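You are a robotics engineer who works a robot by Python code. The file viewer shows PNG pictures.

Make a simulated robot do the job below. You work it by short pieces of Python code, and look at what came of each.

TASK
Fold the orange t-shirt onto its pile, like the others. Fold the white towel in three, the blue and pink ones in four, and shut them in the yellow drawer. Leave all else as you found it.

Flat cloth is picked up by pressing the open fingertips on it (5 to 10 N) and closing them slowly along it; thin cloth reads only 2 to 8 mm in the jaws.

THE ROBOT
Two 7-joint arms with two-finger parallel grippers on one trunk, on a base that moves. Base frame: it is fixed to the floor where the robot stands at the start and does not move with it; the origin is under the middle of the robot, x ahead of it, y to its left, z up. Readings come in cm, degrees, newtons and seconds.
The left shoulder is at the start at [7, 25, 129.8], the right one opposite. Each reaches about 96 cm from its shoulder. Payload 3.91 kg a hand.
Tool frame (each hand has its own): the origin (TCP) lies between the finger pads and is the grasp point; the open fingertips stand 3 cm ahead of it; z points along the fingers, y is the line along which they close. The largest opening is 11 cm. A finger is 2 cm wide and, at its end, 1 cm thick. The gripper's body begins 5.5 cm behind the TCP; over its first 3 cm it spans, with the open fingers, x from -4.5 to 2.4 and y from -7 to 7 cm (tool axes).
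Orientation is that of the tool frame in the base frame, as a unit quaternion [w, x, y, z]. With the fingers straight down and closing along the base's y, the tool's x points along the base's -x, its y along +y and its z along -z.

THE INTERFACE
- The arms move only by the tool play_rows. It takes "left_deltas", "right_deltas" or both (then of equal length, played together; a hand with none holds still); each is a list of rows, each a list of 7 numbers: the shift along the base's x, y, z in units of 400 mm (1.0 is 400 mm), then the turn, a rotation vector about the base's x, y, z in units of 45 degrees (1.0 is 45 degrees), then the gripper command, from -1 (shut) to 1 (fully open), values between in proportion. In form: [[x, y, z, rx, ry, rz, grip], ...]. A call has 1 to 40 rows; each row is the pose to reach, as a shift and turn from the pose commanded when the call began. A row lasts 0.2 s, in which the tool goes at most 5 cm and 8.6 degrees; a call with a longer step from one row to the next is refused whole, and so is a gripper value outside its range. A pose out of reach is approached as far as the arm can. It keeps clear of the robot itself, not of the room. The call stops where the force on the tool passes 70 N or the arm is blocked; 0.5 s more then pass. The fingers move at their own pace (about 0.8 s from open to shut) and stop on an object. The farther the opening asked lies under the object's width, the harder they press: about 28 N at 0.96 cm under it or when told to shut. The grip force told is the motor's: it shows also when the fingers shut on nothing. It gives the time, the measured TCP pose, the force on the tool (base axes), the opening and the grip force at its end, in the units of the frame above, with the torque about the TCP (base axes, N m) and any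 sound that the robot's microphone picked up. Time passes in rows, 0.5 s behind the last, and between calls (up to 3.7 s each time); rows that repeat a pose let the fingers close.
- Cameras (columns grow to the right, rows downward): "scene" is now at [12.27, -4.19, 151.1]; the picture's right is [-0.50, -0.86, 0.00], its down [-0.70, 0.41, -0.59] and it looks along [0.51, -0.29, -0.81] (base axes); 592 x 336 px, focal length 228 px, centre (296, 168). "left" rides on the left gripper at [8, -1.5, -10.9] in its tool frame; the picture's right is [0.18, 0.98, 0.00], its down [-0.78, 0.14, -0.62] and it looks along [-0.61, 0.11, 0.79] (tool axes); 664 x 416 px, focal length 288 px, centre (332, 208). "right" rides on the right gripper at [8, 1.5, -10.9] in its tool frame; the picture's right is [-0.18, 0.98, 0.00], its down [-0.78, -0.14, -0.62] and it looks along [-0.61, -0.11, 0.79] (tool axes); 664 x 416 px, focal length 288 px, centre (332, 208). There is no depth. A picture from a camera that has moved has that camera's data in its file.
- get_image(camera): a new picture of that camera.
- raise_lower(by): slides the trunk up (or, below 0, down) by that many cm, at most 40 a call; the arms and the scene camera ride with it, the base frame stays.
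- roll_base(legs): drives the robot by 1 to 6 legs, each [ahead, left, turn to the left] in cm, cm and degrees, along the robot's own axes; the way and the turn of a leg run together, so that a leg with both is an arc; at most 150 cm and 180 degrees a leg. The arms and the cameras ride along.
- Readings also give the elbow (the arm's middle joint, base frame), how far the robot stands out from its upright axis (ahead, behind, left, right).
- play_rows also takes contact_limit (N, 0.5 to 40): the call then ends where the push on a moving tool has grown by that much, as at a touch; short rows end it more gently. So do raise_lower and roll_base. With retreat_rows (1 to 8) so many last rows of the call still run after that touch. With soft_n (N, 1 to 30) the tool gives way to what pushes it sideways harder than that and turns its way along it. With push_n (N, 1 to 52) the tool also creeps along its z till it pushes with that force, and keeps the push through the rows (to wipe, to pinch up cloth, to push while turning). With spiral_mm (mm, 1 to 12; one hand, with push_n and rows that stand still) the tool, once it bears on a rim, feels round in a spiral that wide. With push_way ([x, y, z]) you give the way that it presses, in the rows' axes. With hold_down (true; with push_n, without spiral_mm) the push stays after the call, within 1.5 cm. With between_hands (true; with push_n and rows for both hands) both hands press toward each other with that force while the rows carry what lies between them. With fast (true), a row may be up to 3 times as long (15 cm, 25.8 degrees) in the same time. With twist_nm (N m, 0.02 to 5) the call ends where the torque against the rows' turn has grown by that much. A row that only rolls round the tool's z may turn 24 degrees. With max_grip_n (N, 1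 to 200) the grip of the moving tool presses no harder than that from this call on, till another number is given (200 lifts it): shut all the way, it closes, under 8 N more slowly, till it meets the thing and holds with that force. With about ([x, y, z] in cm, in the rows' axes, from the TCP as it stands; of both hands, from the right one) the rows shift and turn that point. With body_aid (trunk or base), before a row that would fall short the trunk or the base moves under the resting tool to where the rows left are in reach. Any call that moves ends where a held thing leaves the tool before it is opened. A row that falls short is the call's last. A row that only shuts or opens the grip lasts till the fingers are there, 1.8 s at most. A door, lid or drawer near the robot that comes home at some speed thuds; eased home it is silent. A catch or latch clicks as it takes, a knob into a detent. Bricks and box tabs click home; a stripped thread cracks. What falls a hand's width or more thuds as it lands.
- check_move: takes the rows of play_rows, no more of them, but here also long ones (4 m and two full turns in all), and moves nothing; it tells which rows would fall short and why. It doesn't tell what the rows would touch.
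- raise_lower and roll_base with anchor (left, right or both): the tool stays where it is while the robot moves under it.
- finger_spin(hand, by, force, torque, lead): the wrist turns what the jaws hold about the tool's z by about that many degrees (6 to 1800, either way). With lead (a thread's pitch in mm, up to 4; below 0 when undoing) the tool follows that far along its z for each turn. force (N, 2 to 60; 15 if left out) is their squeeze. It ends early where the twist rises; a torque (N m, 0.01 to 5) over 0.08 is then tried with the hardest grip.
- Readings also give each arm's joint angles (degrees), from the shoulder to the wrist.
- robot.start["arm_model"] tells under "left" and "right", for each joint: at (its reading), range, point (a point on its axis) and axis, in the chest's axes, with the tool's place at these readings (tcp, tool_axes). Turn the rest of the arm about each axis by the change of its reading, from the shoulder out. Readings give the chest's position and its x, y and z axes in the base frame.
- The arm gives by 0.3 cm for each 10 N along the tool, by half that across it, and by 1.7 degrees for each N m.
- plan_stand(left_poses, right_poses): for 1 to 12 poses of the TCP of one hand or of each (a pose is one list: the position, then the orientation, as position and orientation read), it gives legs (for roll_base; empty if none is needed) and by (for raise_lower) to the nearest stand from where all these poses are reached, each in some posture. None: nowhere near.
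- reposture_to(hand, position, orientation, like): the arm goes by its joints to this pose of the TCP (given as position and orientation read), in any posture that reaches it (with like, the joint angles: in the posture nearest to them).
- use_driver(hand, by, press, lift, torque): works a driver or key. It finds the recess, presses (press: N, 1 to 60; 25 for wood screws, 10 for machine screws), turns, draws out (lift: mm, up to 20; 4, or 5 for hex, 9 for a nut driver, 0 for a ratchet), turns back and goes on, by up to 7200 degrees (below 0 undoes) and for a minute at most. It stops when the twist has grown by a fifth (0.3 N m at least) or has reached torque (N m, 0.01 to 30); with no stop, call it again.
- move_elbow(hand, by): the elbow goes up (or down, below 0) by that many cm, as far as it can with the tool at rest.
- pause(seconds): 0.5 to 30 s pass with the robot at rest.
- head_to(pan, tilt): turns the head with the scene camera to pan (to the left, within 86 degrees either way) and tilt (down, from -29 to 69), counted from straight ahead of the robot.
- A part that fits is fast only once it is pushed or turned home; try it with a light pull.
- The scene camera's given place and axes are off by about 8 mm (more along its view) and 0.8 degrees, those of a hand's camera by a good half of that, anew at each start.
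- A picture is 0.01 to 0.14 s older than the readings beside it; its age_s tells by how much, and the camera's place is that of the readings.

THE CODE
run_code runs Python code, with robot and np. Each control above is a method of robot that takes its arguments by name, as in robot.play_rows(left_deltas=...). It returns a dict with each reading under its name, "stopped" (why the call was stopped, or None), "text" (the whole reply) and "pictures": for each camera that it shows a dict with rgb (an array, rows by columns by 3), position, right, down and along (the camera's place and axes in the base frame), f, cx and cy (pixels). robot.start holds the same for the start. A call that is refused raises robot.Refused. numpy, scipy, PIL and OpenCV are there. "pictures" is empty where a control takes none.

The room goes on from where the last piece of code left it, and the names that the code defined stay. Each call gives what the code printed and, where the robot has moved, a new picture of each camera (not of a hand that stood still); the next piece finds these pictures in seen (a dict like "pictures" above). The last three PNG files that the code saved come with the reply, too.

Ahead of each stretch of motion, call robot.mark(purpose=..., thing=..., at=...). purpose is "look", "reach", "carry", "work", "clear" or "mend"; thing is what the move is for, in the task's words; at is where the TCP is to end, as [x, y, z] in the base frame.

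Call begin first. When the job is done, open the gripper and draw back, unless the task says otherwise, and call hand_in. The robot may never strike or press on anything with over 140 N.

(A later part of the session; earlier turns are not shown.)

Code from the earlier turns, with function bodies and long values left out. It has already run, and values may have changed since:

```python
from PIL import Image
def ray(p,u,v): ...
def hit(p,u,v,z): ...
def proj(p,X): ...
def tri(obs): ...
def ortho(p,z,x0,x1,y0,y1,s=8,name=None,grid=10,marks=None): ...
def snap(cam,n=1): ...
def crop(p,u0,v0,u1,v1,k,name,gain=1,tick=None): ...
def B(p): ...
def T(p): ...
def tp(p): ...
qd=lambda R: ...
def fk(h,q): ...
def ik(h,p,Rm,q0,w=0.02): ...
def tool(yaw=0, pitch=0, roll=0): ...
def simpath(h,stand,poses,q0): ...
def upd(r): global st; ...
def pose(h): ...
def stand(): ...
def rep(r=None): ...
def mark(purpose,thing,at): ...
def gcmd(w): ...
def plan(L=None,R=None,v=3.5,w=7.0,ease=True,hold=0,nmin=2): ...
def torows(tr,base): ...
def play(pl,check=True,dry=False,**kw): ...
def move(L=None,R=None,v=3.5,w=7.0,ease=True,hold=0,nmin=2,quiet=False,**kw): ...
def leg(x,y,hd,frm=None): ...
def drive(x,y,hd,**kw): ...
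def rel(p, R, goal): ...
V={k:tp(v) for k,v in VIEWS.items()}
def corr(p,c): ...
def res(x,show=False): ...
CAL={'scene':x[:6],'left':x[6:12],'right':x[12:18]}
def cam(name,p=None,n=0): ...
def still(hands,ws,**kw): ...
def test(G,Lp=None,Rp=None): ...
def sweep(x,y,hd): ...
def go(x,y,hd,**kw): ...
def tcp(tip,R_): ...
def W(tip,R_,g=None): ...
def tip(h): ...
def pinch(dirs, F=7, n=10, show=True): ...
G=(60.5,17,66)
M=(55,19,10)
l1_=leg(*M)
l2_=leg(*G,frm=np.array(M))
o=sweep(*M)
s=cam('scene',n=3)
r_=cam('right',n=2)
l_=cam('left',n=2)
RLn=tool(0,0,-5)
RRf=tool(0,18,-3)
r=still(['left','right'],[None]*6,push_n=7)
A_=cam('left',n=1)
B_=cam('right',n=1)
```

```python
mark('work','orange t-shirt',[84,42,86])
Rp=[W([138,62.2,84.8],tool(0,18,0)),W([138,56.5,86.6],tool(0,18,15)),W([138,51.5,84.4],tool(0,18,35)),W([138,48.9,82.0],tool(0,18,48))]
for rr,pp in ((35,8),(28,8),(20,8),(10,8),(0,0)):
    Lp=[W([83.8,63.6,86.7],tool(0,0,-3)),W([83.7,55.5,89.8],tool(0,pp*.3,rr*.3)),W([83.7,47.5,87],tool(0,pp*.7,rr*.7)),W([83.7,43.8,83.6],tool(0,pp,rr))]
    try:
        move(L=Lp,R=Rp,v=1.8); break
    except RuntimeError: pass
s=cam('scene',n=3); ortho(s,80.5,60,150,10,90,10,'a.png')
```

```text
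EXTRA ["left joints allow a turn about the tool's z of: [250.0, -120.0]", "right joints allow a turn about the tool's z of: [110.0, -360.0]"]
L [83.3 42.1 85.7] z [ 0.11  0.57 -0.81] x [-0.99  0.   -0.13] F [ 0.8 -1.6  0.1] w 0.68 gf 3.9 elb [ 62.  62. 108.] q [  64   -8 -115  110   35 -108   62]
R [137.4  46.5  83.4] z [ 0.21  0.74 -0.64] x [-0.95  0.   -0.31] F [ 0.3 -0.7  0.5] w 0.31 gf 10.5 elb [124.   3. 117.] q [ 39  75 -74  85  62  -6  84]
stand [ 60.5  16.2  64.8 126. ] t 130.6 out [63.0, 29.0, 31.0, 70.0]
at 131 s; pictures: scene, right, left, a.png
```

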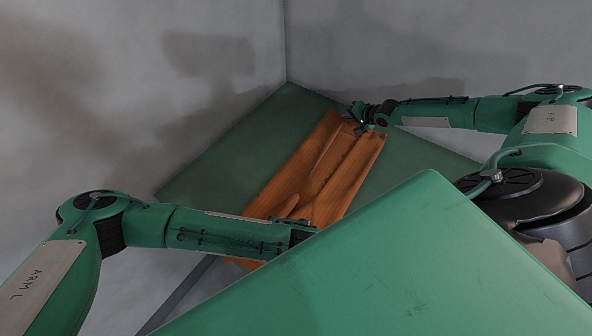

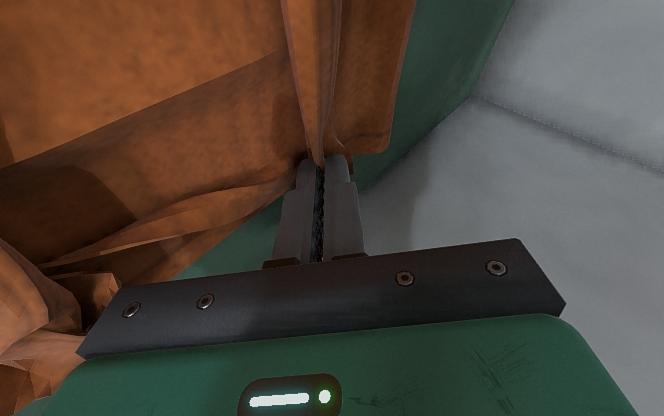

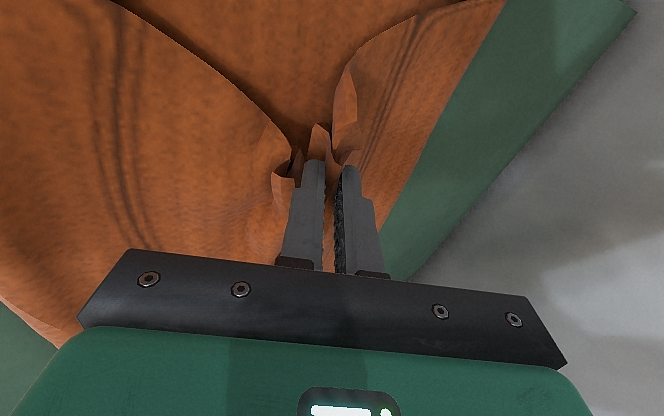

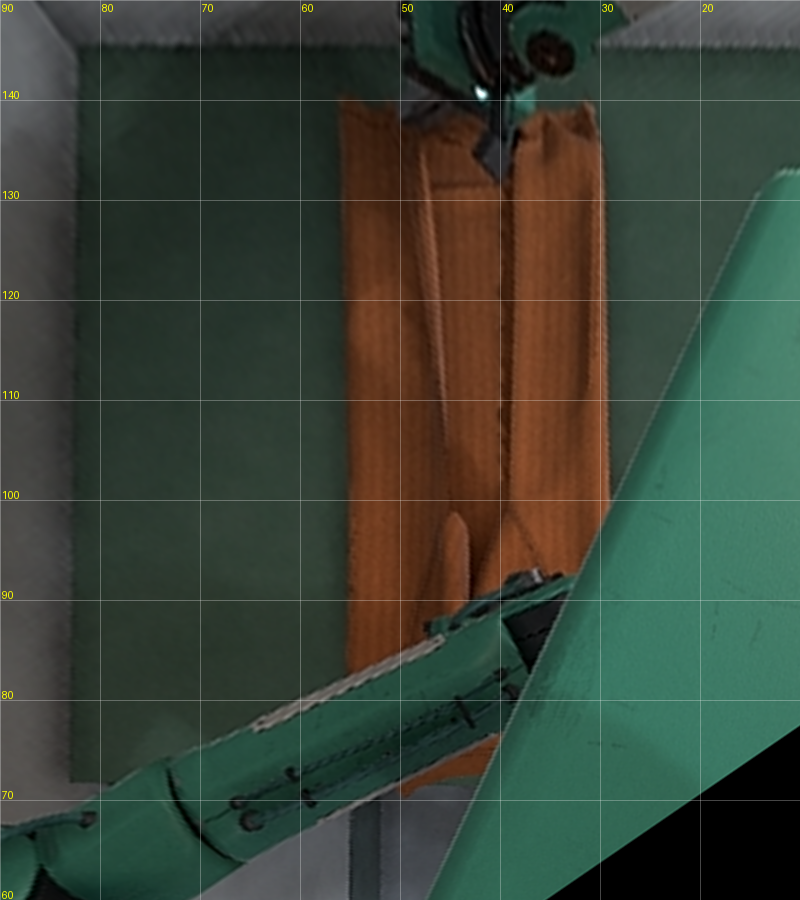

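```python
mark('clear','orange t-shirt',[86,56,97])
move(L=[W([83.7,43.6,84.2],tool(0,8,35),2.4),W([83.7,42.5,85],tool(0,8,35),3.2),W([84,42,88.5],tool(0,8,28),4),W([86,54,95],tool(0,5,5),5)],
     R=[W([138,47.8,82.4],tool(0,18,48),2.4),W([138,45.2,82.4],tool(0,18,46),3),W([137,44,87],tool(0,18,35),4),W([130,44,95],tool(0,15,10),5)],v=2.3)
s=cam('scene',n=3); ortho(s,80.8,60,150,10,90,10,'a.png')
```

```text
EXTRA ["left joints allow a turn about the tool's z of: [210.0, -150.0]", "right joints allow a turn about the tool's z of: [80.0, -270.0]"]
L [85.7 53.8 98. ] z [ 0.08  0.09 -0.99] x [-1.   -0.   -0.08] F [ 0.2 -1.   0.1] w 4.9 gf 0.1 elb [ 52.  71. 117.] q [ 77  11 -91 109  69 -89  34]
R [129.2  43.5  98. ] z [ 0.25  0.17 -0.95] x [-0.97 -0.   -0.26] F [ 0.8 -0.3 -0.3] w 4.9 gf 0.1 elb [125.   3. 121.] q [ 52  78 -62 109  64 -74  96]
stand [ 60.5  16.2  64.8 126.1] t 134.4 out [58.0, 29.0, 36.0, 72.0]
at 134 s; pictures: scene, right, left, a.png
```

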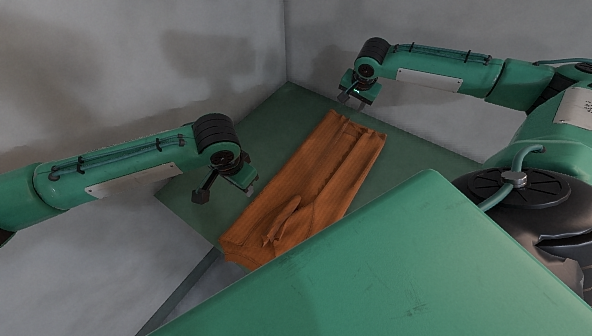

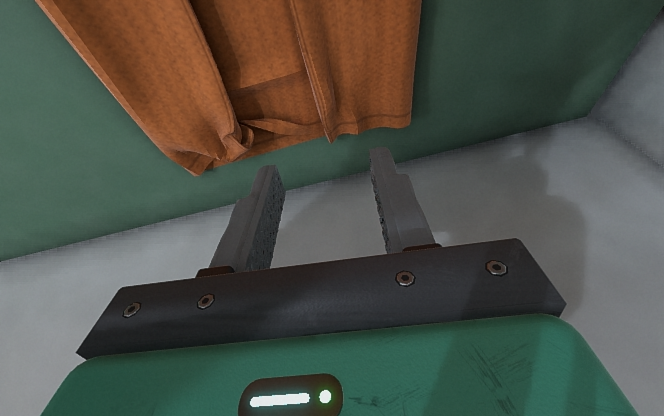

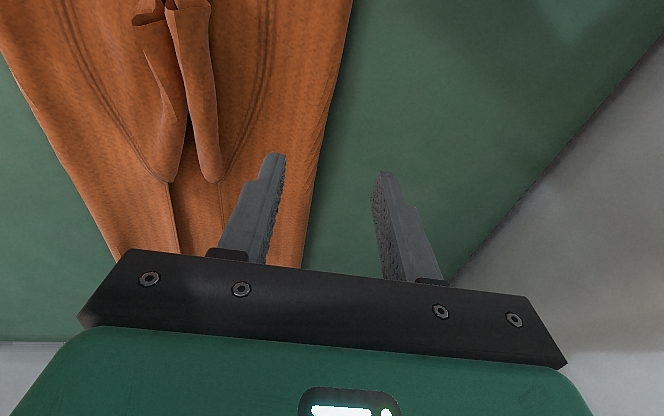

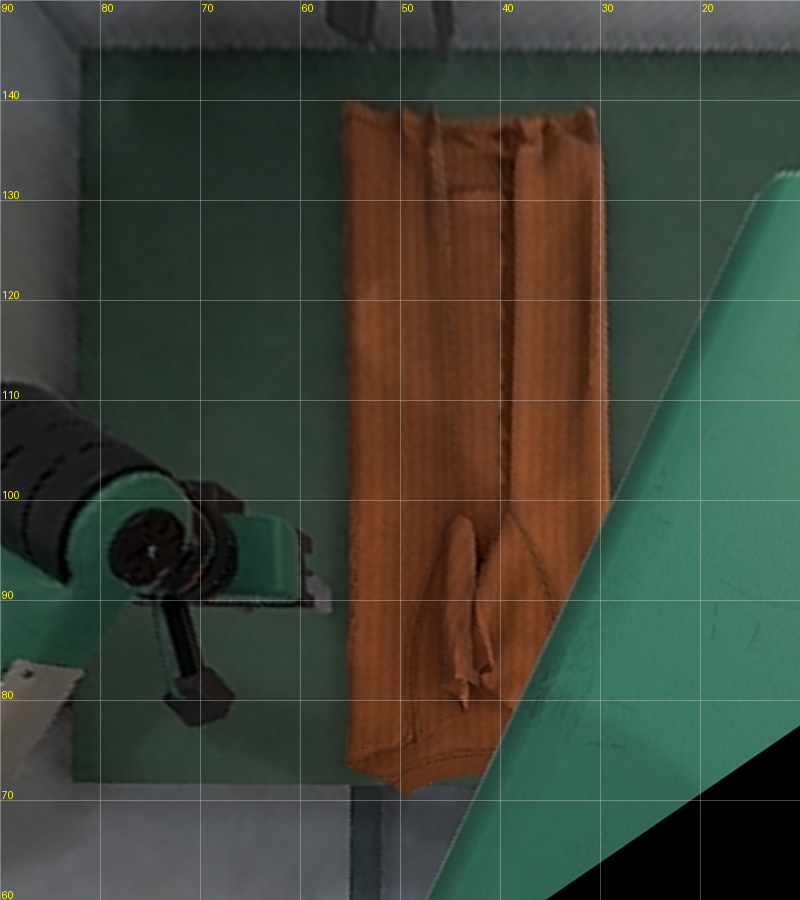

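```python
l_=cam('left',n=3); s=cam('scene',n=6)
crop(l_,60,0,330,260,4,'a.png',1.6); crop(s,215,170,345,280,8,'b.png',1.6,10)
```

```text
at 134 s; pictures: a.png, b.png
```

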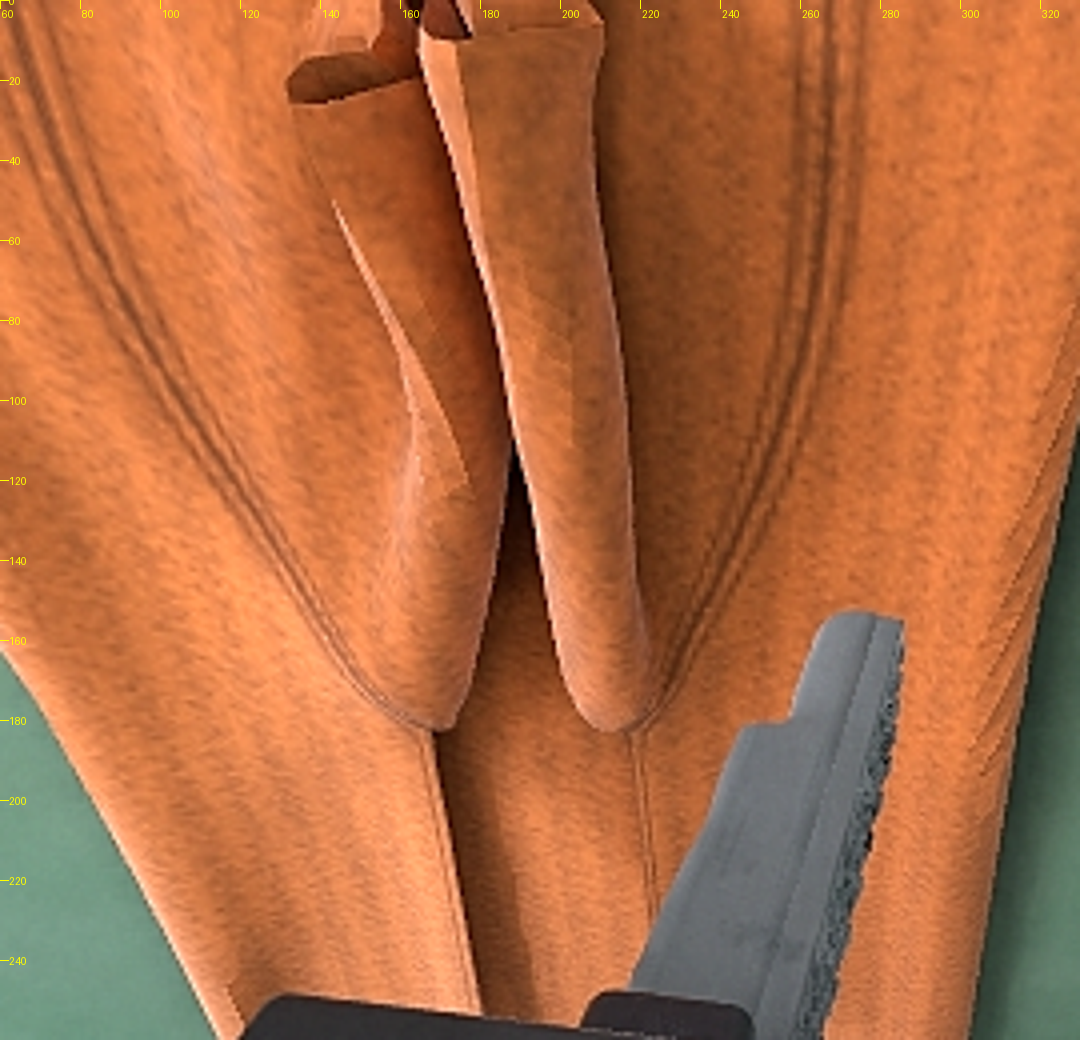

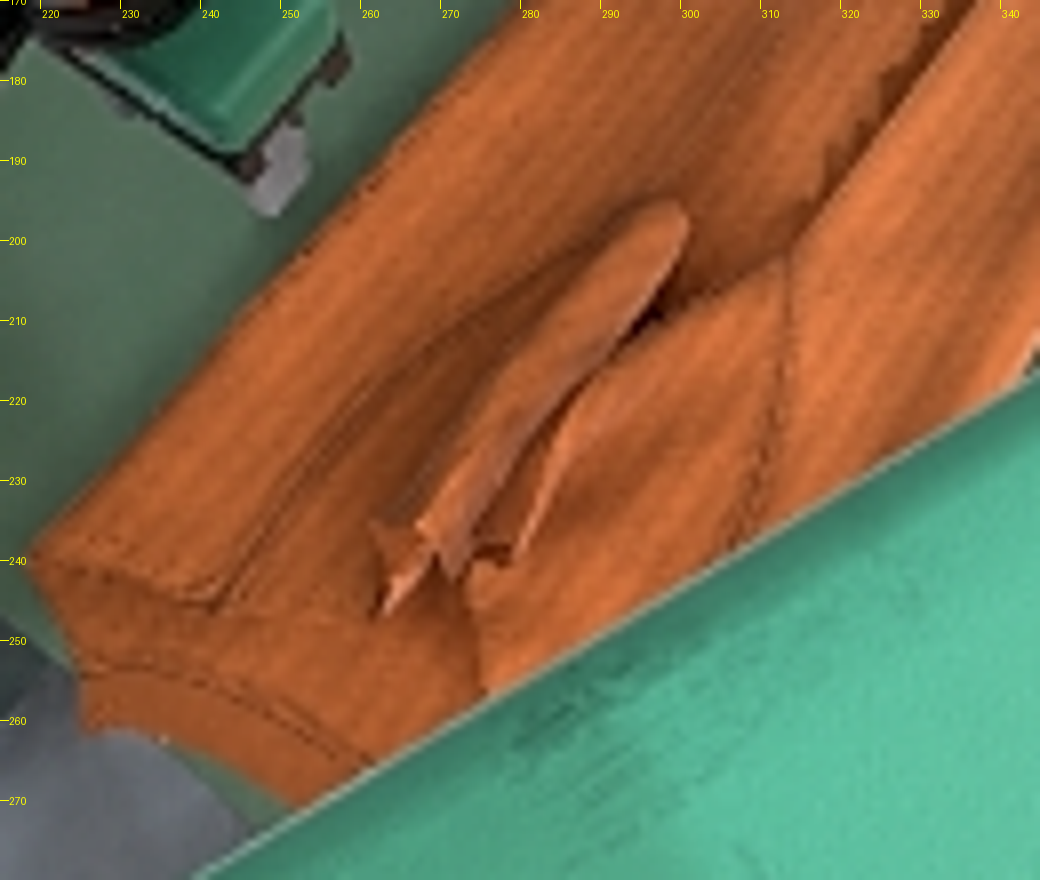

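```python
mark('reach','orange t-shirt',[135,53.5,93])
go(68,15,15)
upd(robot.head_to(pan=10,tilt=50))
move(L=[([135,53.5,93],tool(-90,5),3.8)],R=[([135,32.5,93],tool(90,5),4.5)],v=4.2,w=7.8)
s=cam('scene',n=3); r_=cam('right',n=2); l_=cam('left',n=2)
ortho(r_,80.5,124,146,22,52,25,'b.png',grid=5); ortho(l_,80.3,124,146,34,64,25,'a.png',grid=5); ortho(s,82.5,70,120,-55,-5,14,'c.png',grid=5)
```

```text
sweep [base,Lelb,Lhand,Relb,Rhand] ymax [17. 72. 54.  3. 44.] ymin [ 15.  57.  20. -42. -20.] xmax [ 68. 104. 113. 125. 138.]
L [112.7  19.5  97.9] z [ 0.12 -0.01 -0.99] x [-0.64  0.76 -0.09] F [-0.5 -0.5  0.1] w 4.9 gf 0.0 elb [104.  56. 117.] q [ 77  11 -91 109  69 -89  34]
R [132.6 -20.6  97.9] z [ 0.3  -0.08 -0.95] x [-0.62  0.74 -0.26] F [ 0.1 -0.2 -0.2] w 4.9 gf 0.1 elb [ 99. -43. 121.] q [ 52  78 -62 109  64 -74  96]
stand [ 67.6  15.3  14.6 126.1] t 137.4 out [58.0, 29.0, 36.0, 72.0]
EXTRA ["left joints allow a turn about the tool's z of: [100.0, -240.0]", "right joints allow a turn about the tool's z of: [220.0, -150.0]"]
L [135.   53.5  93. ] z [ 0.09 -0.   -1.  ] x [-0.  1. -0.] F [-0.4 -0.1 -0.2] w 3.71 gf 0.0 elb [ 99.  66. 119.] q [ 79  27 -91  65  81 -75 -66]
R [134.9  32.4  93. ] z [ 0.09  0.   -1.  ] x [-0. -1. -0.] F [ 0.1 -0.3  0. ] w 4.59 gf 0.0 elb [119.  -2. 115.] q [ 73  10 -83  66  68 -85 -19]
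stand [ 67.6  15.3  14.6 126. ] t 144.1 out [80.0, 29.0, 49.0, 37.0]
at 144 s; pictures: scene, right, left, b.png, a.png, c.png
```

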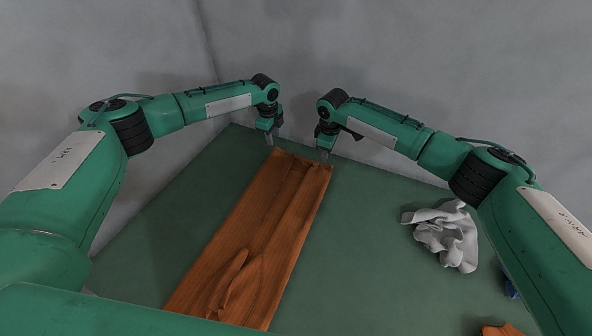

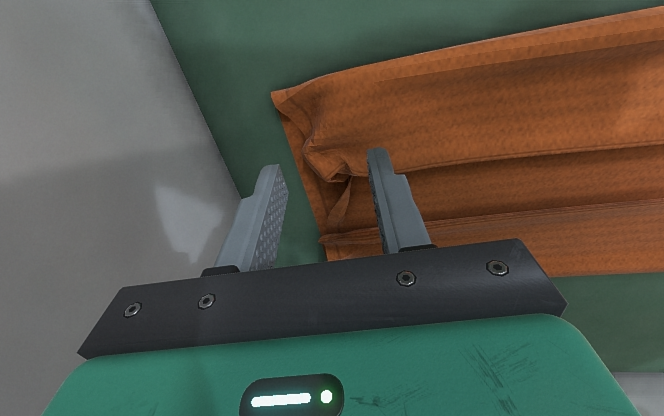

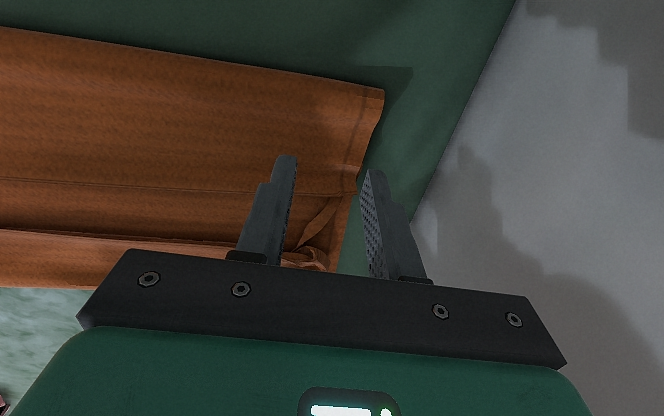

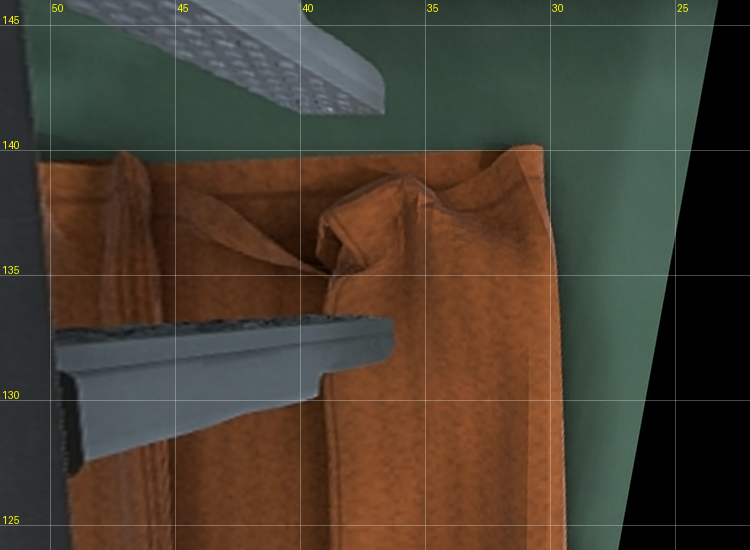

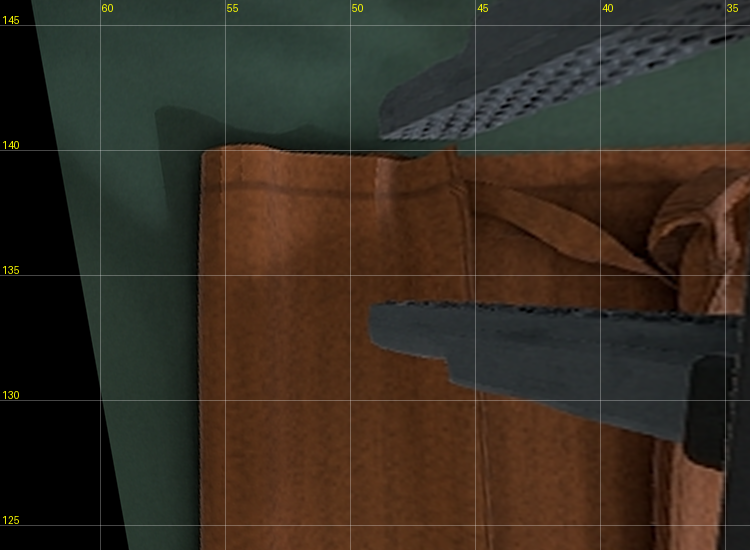

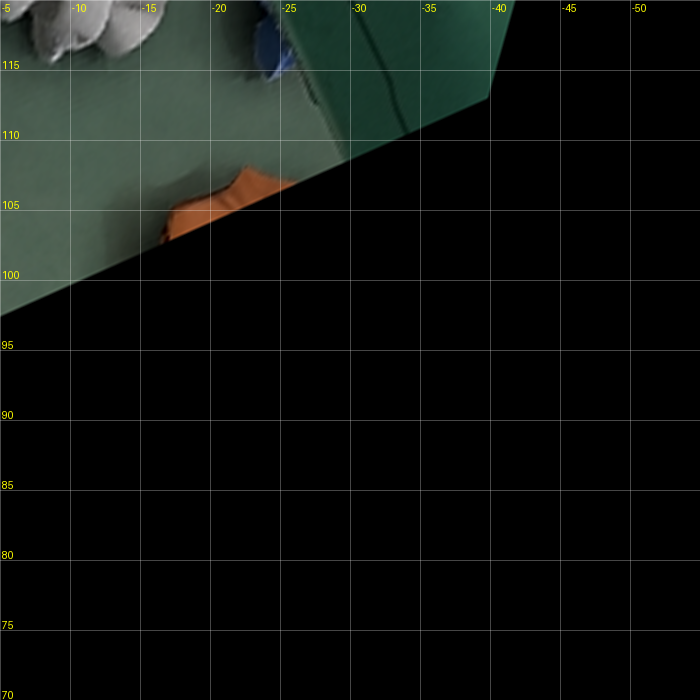

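```python
sA=corr(V['S0'],CAL['scene']); sB=corr(V['S2'],CAL['scene'])
print('pile collar R tip',tri([(sA,297.3,87.3),(sB,480,177)]),'\ncollar L tip',tri([(sA,270,94),(sB,437.5,170)]))
print('near-left',tri([(sA,281,144),(sB,435,256)]))
ortho(sA,82.3,68,114,-52,-10,16,'c.png',grid=5)
mark('reach','orange t-shirt',[138.5,54,83.2])
upd(robot.raise_lower(by=-5))
Ra=tool(-90,-4); Rb=tool(90,-4)
move(L=[W([138.3,54,83.5],Ra,4),W([138.5,54,81.2],Ra)],R=[W([138.2,32.3,83.8],Rb,4.4),W([138.3,32.3,81.2],Rb)],v=2,quiet=True)
r=still(['left','right'],[None]*7,push_n=7); rep(r); print(tip('left'),tip('right'))
A_=cam('left',n=1); B_=cam('right',n=1)
Image.fromarray(np.hstack([A_['rgb'],B_['rgb']])).save('a.png')
mark('work','orange t-shirt',[137,54,83.2])
pinch({'left':[-1,0,0],'right':[-1,0,0]}); print(tip('left'),tip('right'))
```

```text
pile collar R tip (array([108.46705471, -37.61923349,  81.41985284]), [array([ 0.1, -0.3]), array([-0.4,  0.3])]) 
collar L tip (array([108.5598344 , -23.13922923,  80.77771133]), [array([ 0., -0.]), array([-0.,  0.])])
near-left (array([ 72.27434056, -17.48845219,  83.84127707]), [array([ 0.1, -0.2]), array([-0.3,  0.1])])
EXTRA ['left_mean force: [0.68, -0.14, 3.17]', 'right_mean force: [0.01, -0.39, 3.49]', "left joints allow a turn about the tool's z of: [80.0, -250.0]", "right joints allow a turn about the tool's z of: [210.0, -130.0]"]
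L [138.7  53.9  83.1] z [-0.08  0.01 -1.  ] x [-0.    1.    0.01] F [1.2 0.3 6.6] w 3.98 gf 0.1 elb [104.  56. 111.] q [ 76  11 -90  32  85 -81 -83]
R [138.4  32.3  83.2] z [-0.08 -0.   -1.  ] x [ 0. -1.  0.] F [-0.9 -0.8  6.6] w 4.28 gf 0.5 elb [117.   3. 108.] q [ 71   1 -80  42  74 -85 -35]
stand [ 67.6  15.3  14.6 121.1] t 149.5 out [85.0, 29.0, 37.0, 32.0]
[138.45785168  53.96411252  80.1486713 ] [138.20342475  32.31672234  80.21977367]
EXTRA ['left_mean force: [1.15, -0.75, 6.83]', 'right_mean force: [1.09, -0.6, 6.99]', "left joints allow a turn about the tool's z of: [90.0, -250.0]", "right joints allow a turn about the tool's z of: [210.0, -140.0]"]
L [137.   53.9  83.2] z [-0.07 -0.   -1.  ] x [-0.  1. -0.] F [ 1.4 -0.4  6.5] w 0.44 gf 27.4 elb [102.  59. 111.] q [ 75  16 -90  42  84 -80 -78]
R [136.6  32.3  83.3] z [-0.08 -0.   -1.  ] x [ 0. -1. -0.] F [ 1.4 -0.6  7.7] w 0.44 gf 3.5 elb [117.   2. 108.] q [ 70   4 -80  49  73 -85 -31]
stand [ 67.6  15.3  14.6 121.1] t 157.3 out [84.0, 29.0, 41.0, 34.0]
[136.76642851  53.91617494  80.25696303] [136.36795251  32.32261023  80.32850573]
at 157 s; pictures: scene, right, left, c.png, a.png
```

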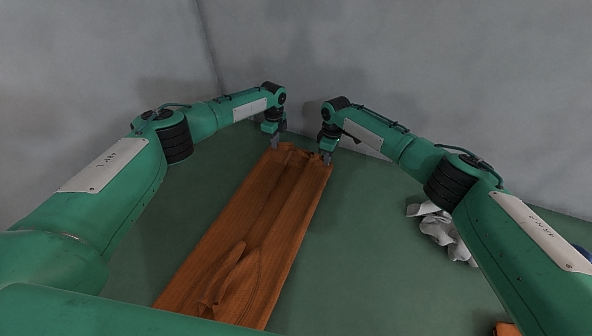

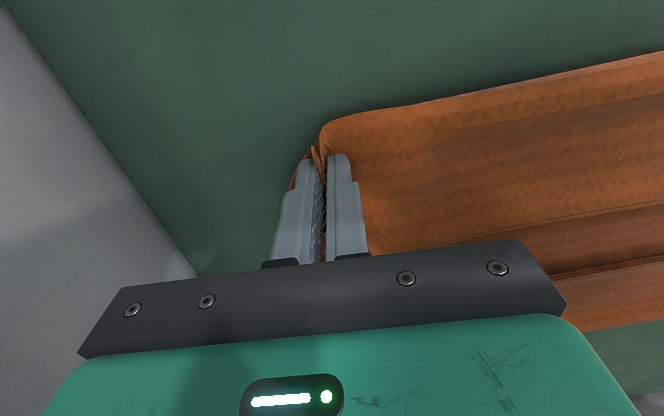

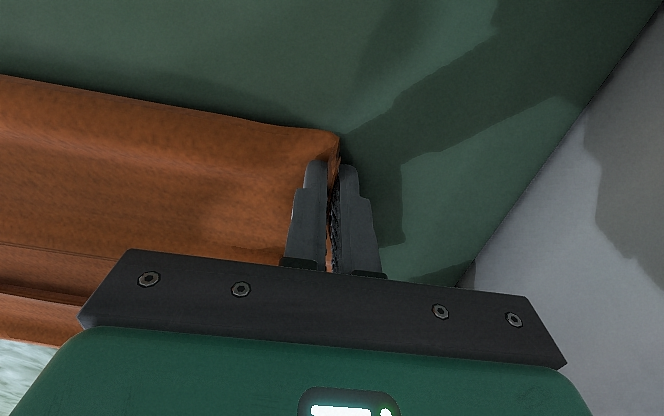

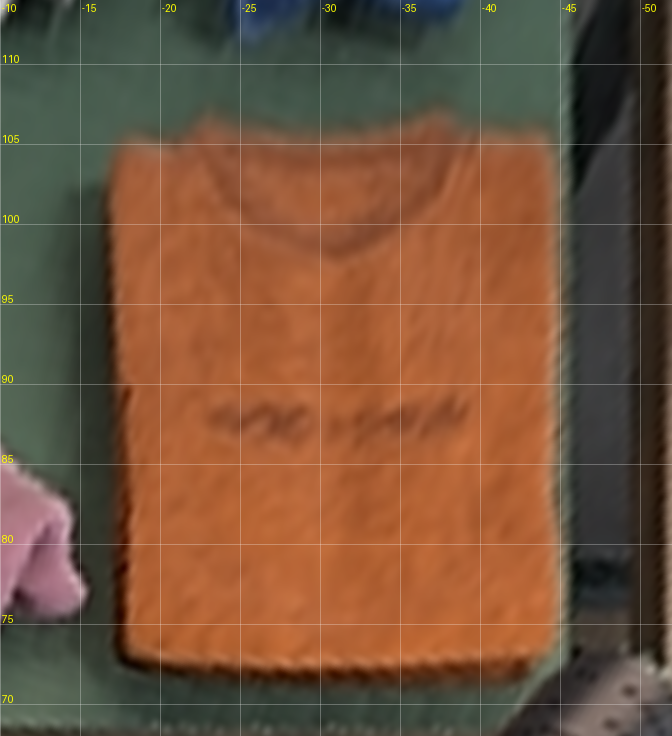

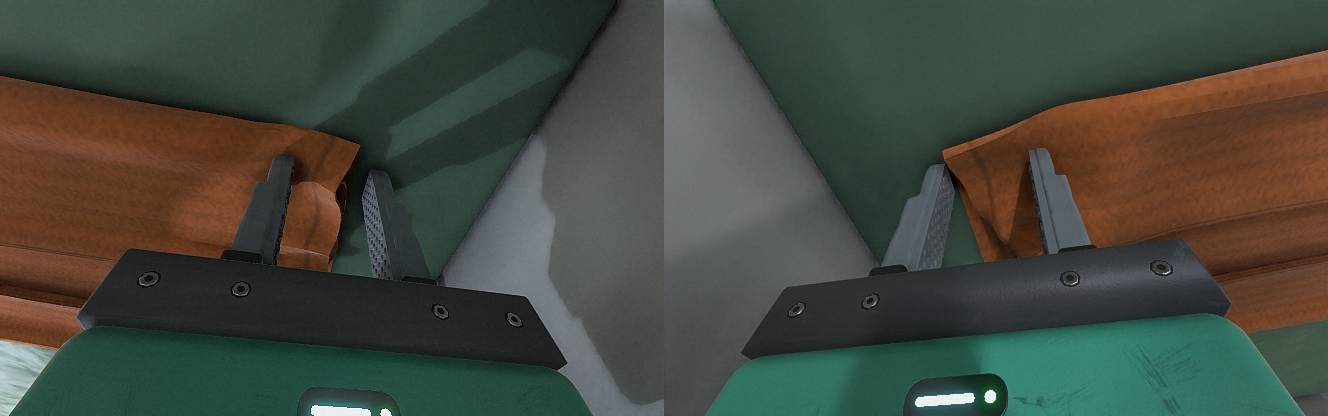

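```python
mark('work','orange t-shirt',[127,54,103])
move(L=[([135.5,53.9,90],tool(-90,0)),([127,54,103],tool(-90,18))],R=[([135.2,32.3,90],tool(90,0)),([126.7,32.3,103],tool(90,18))],v=2.4)
```

```text
EXTRA ["left joints allow a turn about the tool's z of: [120.0, -230.0]", "right joints allow a turn about the tool's z of: [180.0, -170.0]"]
L [126.9  54.  102.6] z [ 0.3  -0.   -0.95] x [0. 1. 0.] F [-1.  -1.1  0. ] w 0.44 gf 27.9 elb [ 90.  75. 120.] q [ 86  45 -85  97  77 -79 -52]
R [126.7  32.3 102.7] z [ 0.31 -0.   -0.95] x [-0. -1.  0.] F [ 0.1 -0.6 -0.2] w 0.27 gf 28.5 elb [120.  -5. 116.] q [ 81  14 -80  93  63 -99   0]
stand [ 67.6  15.3  14.6 121.1] t 160.6 out [71.0, 29.0, 59.0, 39.0]
at 161 s; pictures: scene, right, left
```

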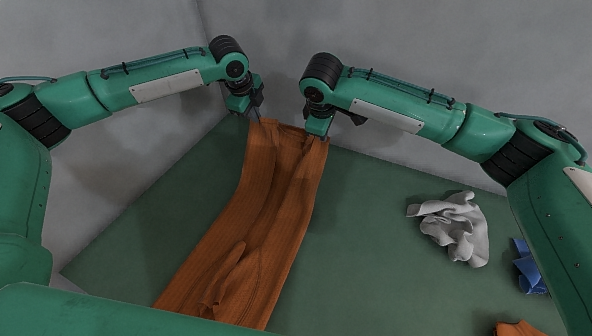

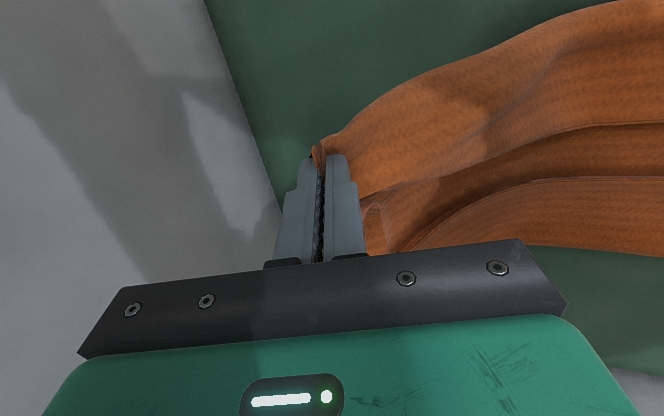

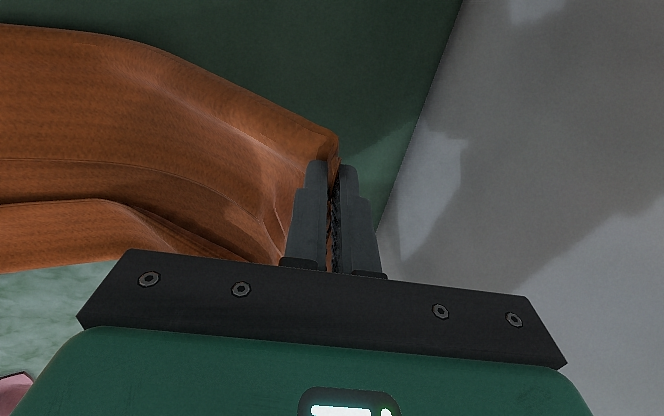

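```python
mark('work','orange t-shirt',[94,54,103])
go(35.5,15.3,14.6)
drive(25,10.5,14.6,anchor='both')
s=cam('scene',n=3); ortho(s,80.5,60,125,15,70,14,'a.png',grid=5)
```

```text
sweep [base,Lelb,Lhand,Relb,Rhand] ymax [15. 75. 54. -5. 32.] ymin [15. 75. 54. -5. 32.] xmax [ 68.  90. 127. 120. 127.]
L [ 95.3  54.3 102.7] z [ 0.3   0.   -0.95] x [0. 1. 0.] F [-1.  -1.4  0.2] w 0.44 gf 28.0 elb [ 58.  75. 119.] q [ 86  45 -85  97  77 -79 -52]
R [ 95.1  32.5 102.7] z [ 0.31 -0.   -0.95] x [-0. -1.  0.] F [ 0.4 -0.5  0.2] w 0.27 gf 28.1 elb [ 89.  -4. 116.] q [  81   13  -80   94   63 -100    0]
stand [ 36.4  15.5  14.7 121.1] t 163.2 out [71.0, 29.0, 60.0, 39.0]
L [ 95.2  54.3 102.7] z [ 0.3   0.   -0.95] x [0. 1. 0.] F [-0.8 -0.8  0. ] w 0.44 gf 28.2 elb [ 53.  64. 120.] q [ 87  33 -84  68  80 -76 -70]
R [ 95.1  32.6 102.7] z [ 0.31 -0.   -0.95] x [-0. -1.  0.] F [ 0.1 -0.5  0.3] w 0.27 gf 27.8 elb [ 77.  -3. 117.] q [ 84   4 -80  64  62 -91 -17]
stand [ 25.   10.6  14.9 121.2] t 166.7 out [83.0, 29.0, 53.0, 33.0]
at 167 s; pictures: scene, right, left, a.png
```

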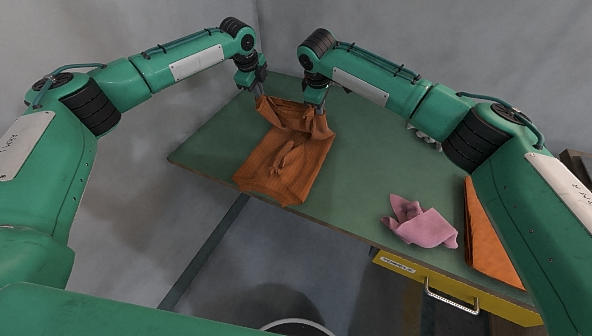

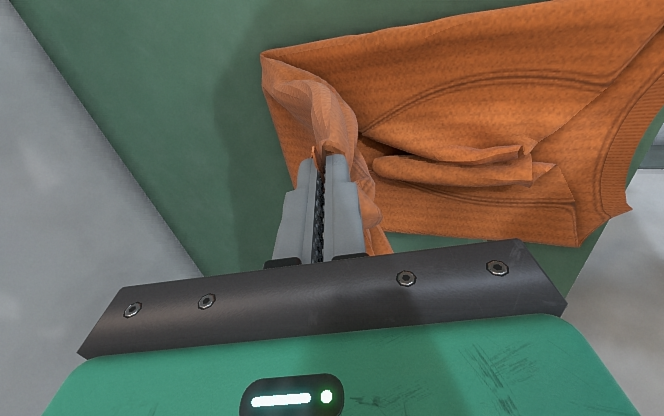

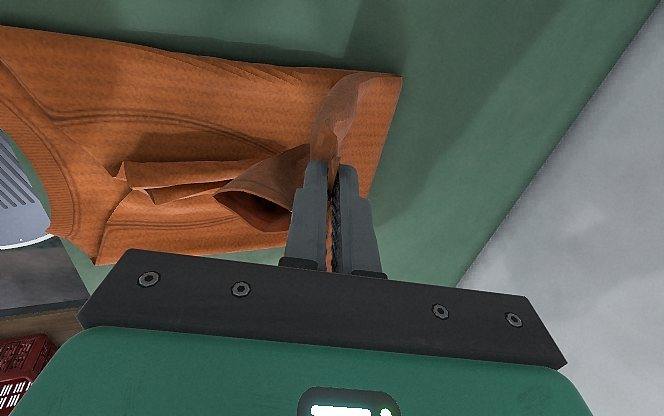

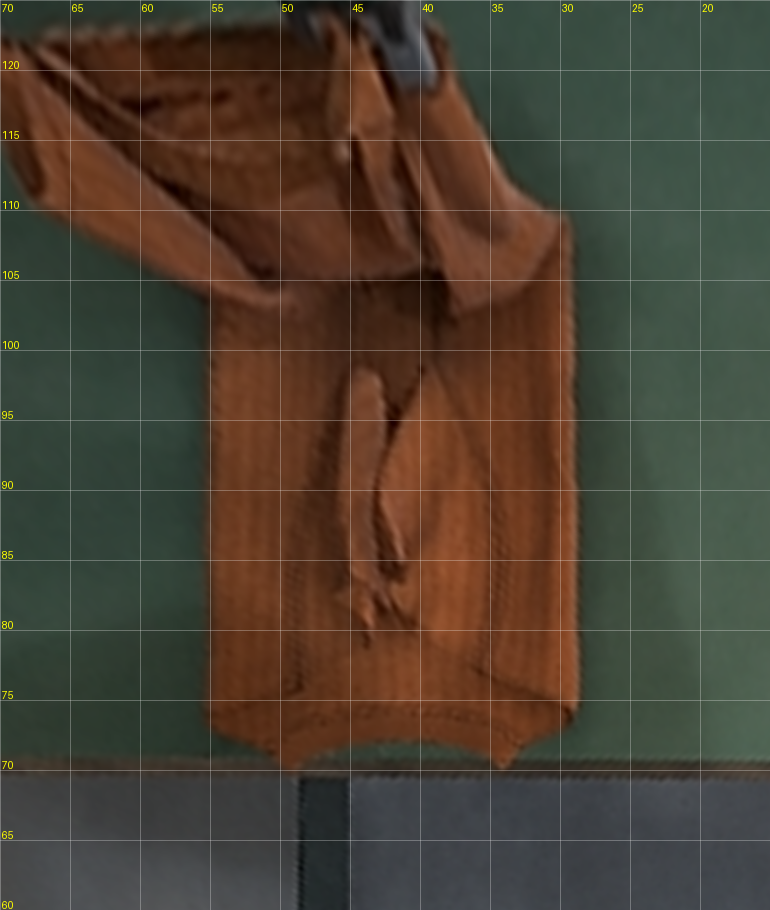

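```python
mark('work','orange t-shirt',[73.3,53,85])
path=[(87,97,28),(79.5,89.5,42),(75.6,82.6,52)]
move(L=[W([x,53.1,z],tool(-90,p)) for x,z,p in path],R=[W([x-0.1,31.1,z],tool(90,p)) for x,z,p in path],v=2.2)
s=cam('scene',n=3); ortho(s,81.3,60,125,15,70,14,'a.png',grid=5)
```

```text
EXTRA ["left joints allow a turn about the tool's z of: [200.0, -300.0]", "right joints allow a turn about the tool's z of: [200.0, -230.0]"]
L [73.2 53.1 84.4] z [ 0.79 -0.   -0.62] x [0. 1. 0.] F [-1.5 -2.   0.9] w 0.44 gf 28.1 elb [ 30.  74. 109.] q [ 50  65 -83 116   8 -40 -17]
R [73.1 31.1 84.5] z [ 0.78  0.   -0.62] x [ 0. -1. -0.] F [ 0.6 -0.9  0. ] w 0.27 gf 28.1 elb [ 73.  -1. 106.] q [  69    1 -108   98   20 -102   29]
stand [ 25.   10.6  14.9 121.2] t 170.6 out [61.0, 29.0, 68.0, 31.0]
at 171 s; pictures: scene, right, left, a.png
```

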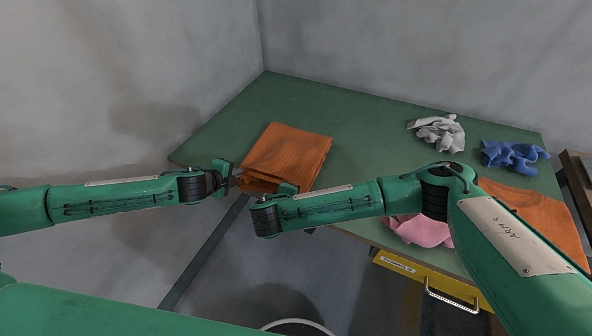

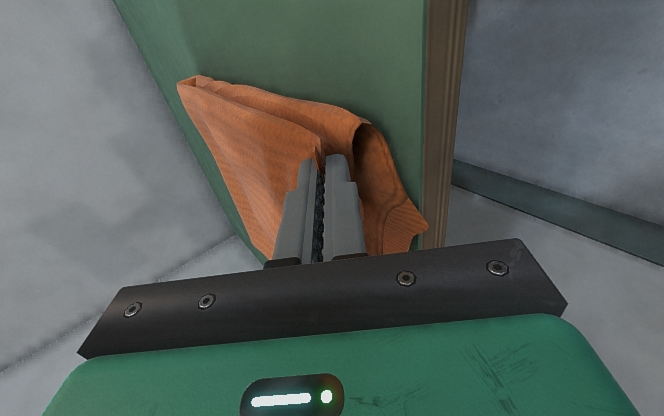

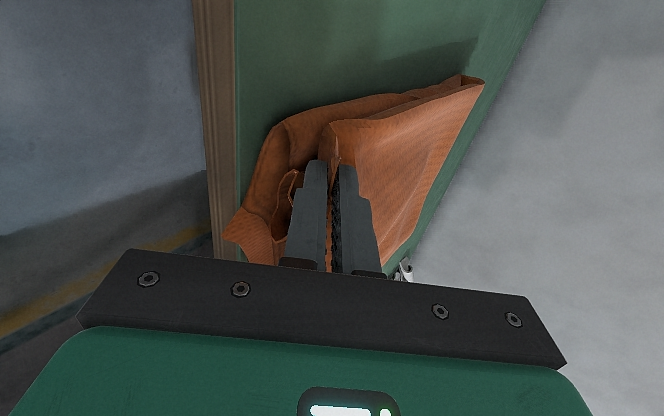

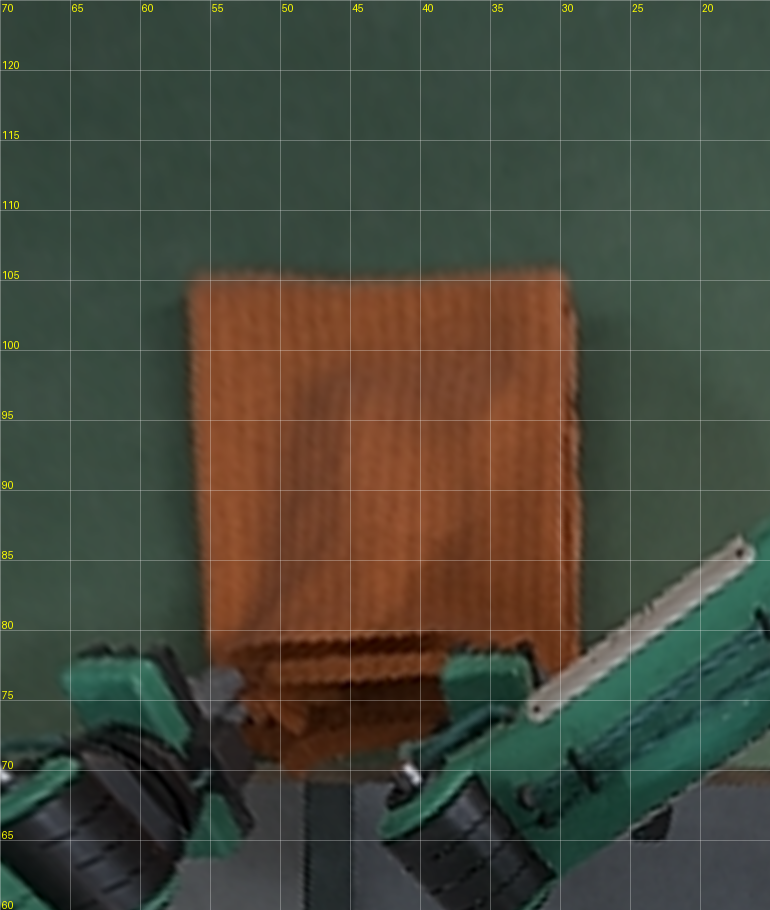

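```python
mark('clear','orange t-shirt',[84,52.5,92])
path=[(75,83.2,52,2.4),(72.5,83.6,52,3.2),(73,88,42,3.2),(84,90,3,3.2)]
move(L=[W([x,53.1,z],tool(-90,p),g) for x,z,p,g in path],R=[W([x,31.1,z],tool(90,p),g) for x,z,p,g in path],v=2.4)
s=cam('scene',n=3); ortho(s,81.3,60,125,15,70,14,'a.png',grid=5)
```

```text
EXTRA ["left joints allow a turn about the tool's z of: [110.0, -240.0]", "right joints allow a turn about the tool's z of: [200.0, -160.0]"]
L [83.8 53.1 93. ] z [ 0.05 -0.   -1.  ] x [-0.01  1.   -0.  ] F [-0.1 -0.3  0. ] w 3.23 gf 0.1 elb [ 49.  68. 116.] q [ 80  41 -87  83  81 -82 -62]
R [83.8 31.1 93. ] z [ 0.06 -0.   -1.  ] x [-0. -1.  0.] F [-0.3 -0.6 -0.1] w 3.16 gf 0.0 elb [ 75.  -5. 109.] q [ 72   7 -77  78  66 -96  -8]
stand [ 25.   10.6  14.9 121.3] t 173.5 out [74.0, 29.0, 58.0, 35.0]
at 173 s; pictures: scene, right, left, a.png
```

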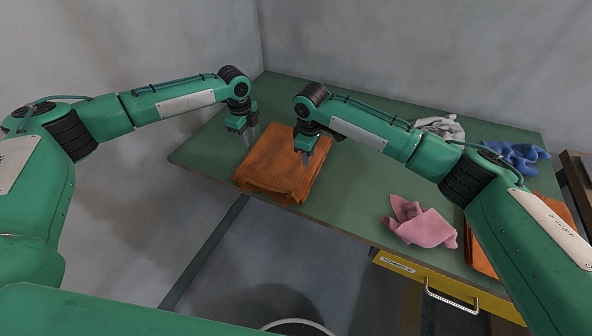

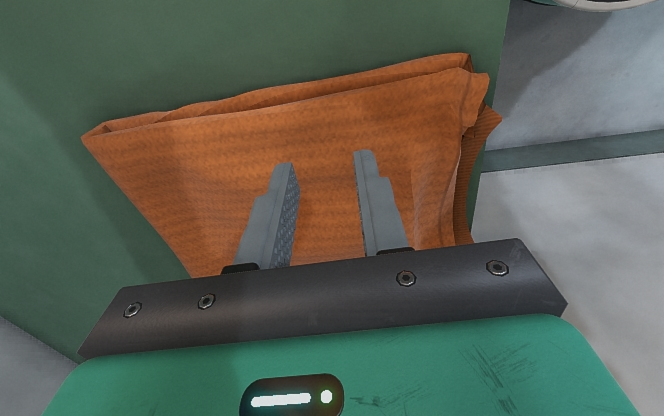

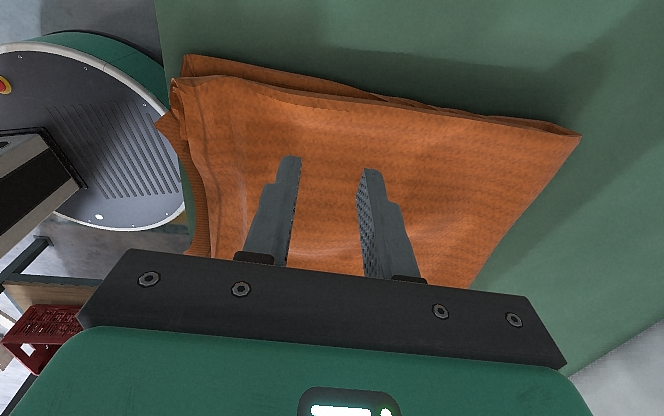

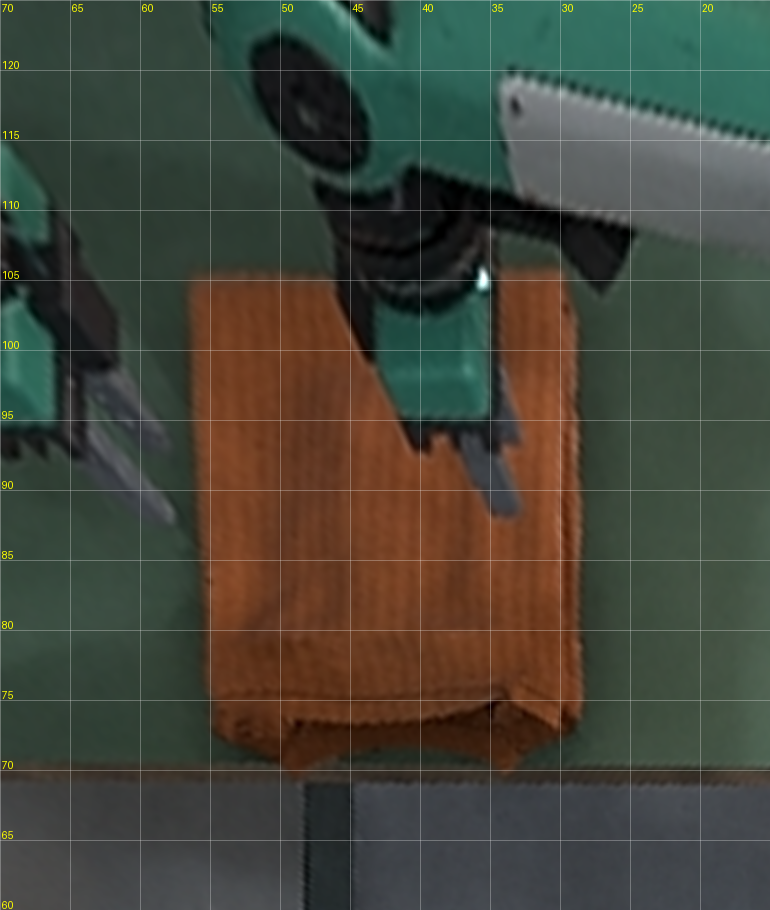

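```python
mark('work','orange t-shirt',[78,52.5,83.8])
move(L=[W([84,52.5,81.8],tool(-90))],R=[W([84,31.6,81.8],tool(90))],v=2.4,quiet=True)
r=still(['left','right'],[None]*7,push_n=4); rep(r)
pl=plan(L=[(pose('left')[0]+[-6.0,0,0],)],R=[(pose('right')[0]+[-6.0,0,0],)],v=1.0)
r=play(pl,push_n=3); rep(r)
s=cam('scene',n=3); ortho(s,81.3,60,125,15,70,14,'a.png',grid=5)
```

```text
EXTRA ['left_mean force: [-0.12, -0.32, 1.19]', 'right_mean force: [0.26, 0.16, 1.64]', "left joints allow a turn about the tool's z of: [100.0, -240.0]", "right joints allow a turn about the tool's z of: [210.0, -160.0]"]
L [84.  52.6 84.1] z [ 0.  0. -1.] x [0.01 1.   0.  ] F [-0.1 -0.7  2.3] w 3.23 gf 0.1 elb [ 50.  66. 112.] q [ 73  37 -90  76  79 -77 -65]
R [84.  31.6 84.4] z [ 0.  0. -1.] x [-0. -1. -0.] F [-0.4  0.4  1.6] w 3.16 gf 0.1 elb [ 74.  -4. 106.] q [ 66   5 -80  70  65 -88 -12]
stand [ 25.   10.6  14.9 121.3] t 176.8 out [74.0, 29.0, 55.0, 34.0]
EXTRA ["left joints allow a turn about the tool's z of: [110.0, -230.0]", "right joints allow a turn about the tool's z of: [200.0, -170.0]"]
L [78.  52.5 84. ] z [-0. -0. -1.] x [ 0.  1. -0.] F [ 1.2 -0.8  3.2] w 3.23 gf 0.1 elb [ 46.  69. 112.] q [ 72  45 -90  89  77 -77 -59]
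R [78.  31.5 84.1] z [-0. -0. -1.] x [-0. -1.  0.] F [1.3 0.1 1.4] w 3.16 gf 0.1 elb [ 73.  -5. 104.] q [ 64   6 -81  80  63 -91  -4]
stand [ 25.   10.6  14.9 121.3] t 179.0 out [68.0, 29.0, 59.0, 35.0]
at 179 s; pictures: scene, right, left, a.png
```

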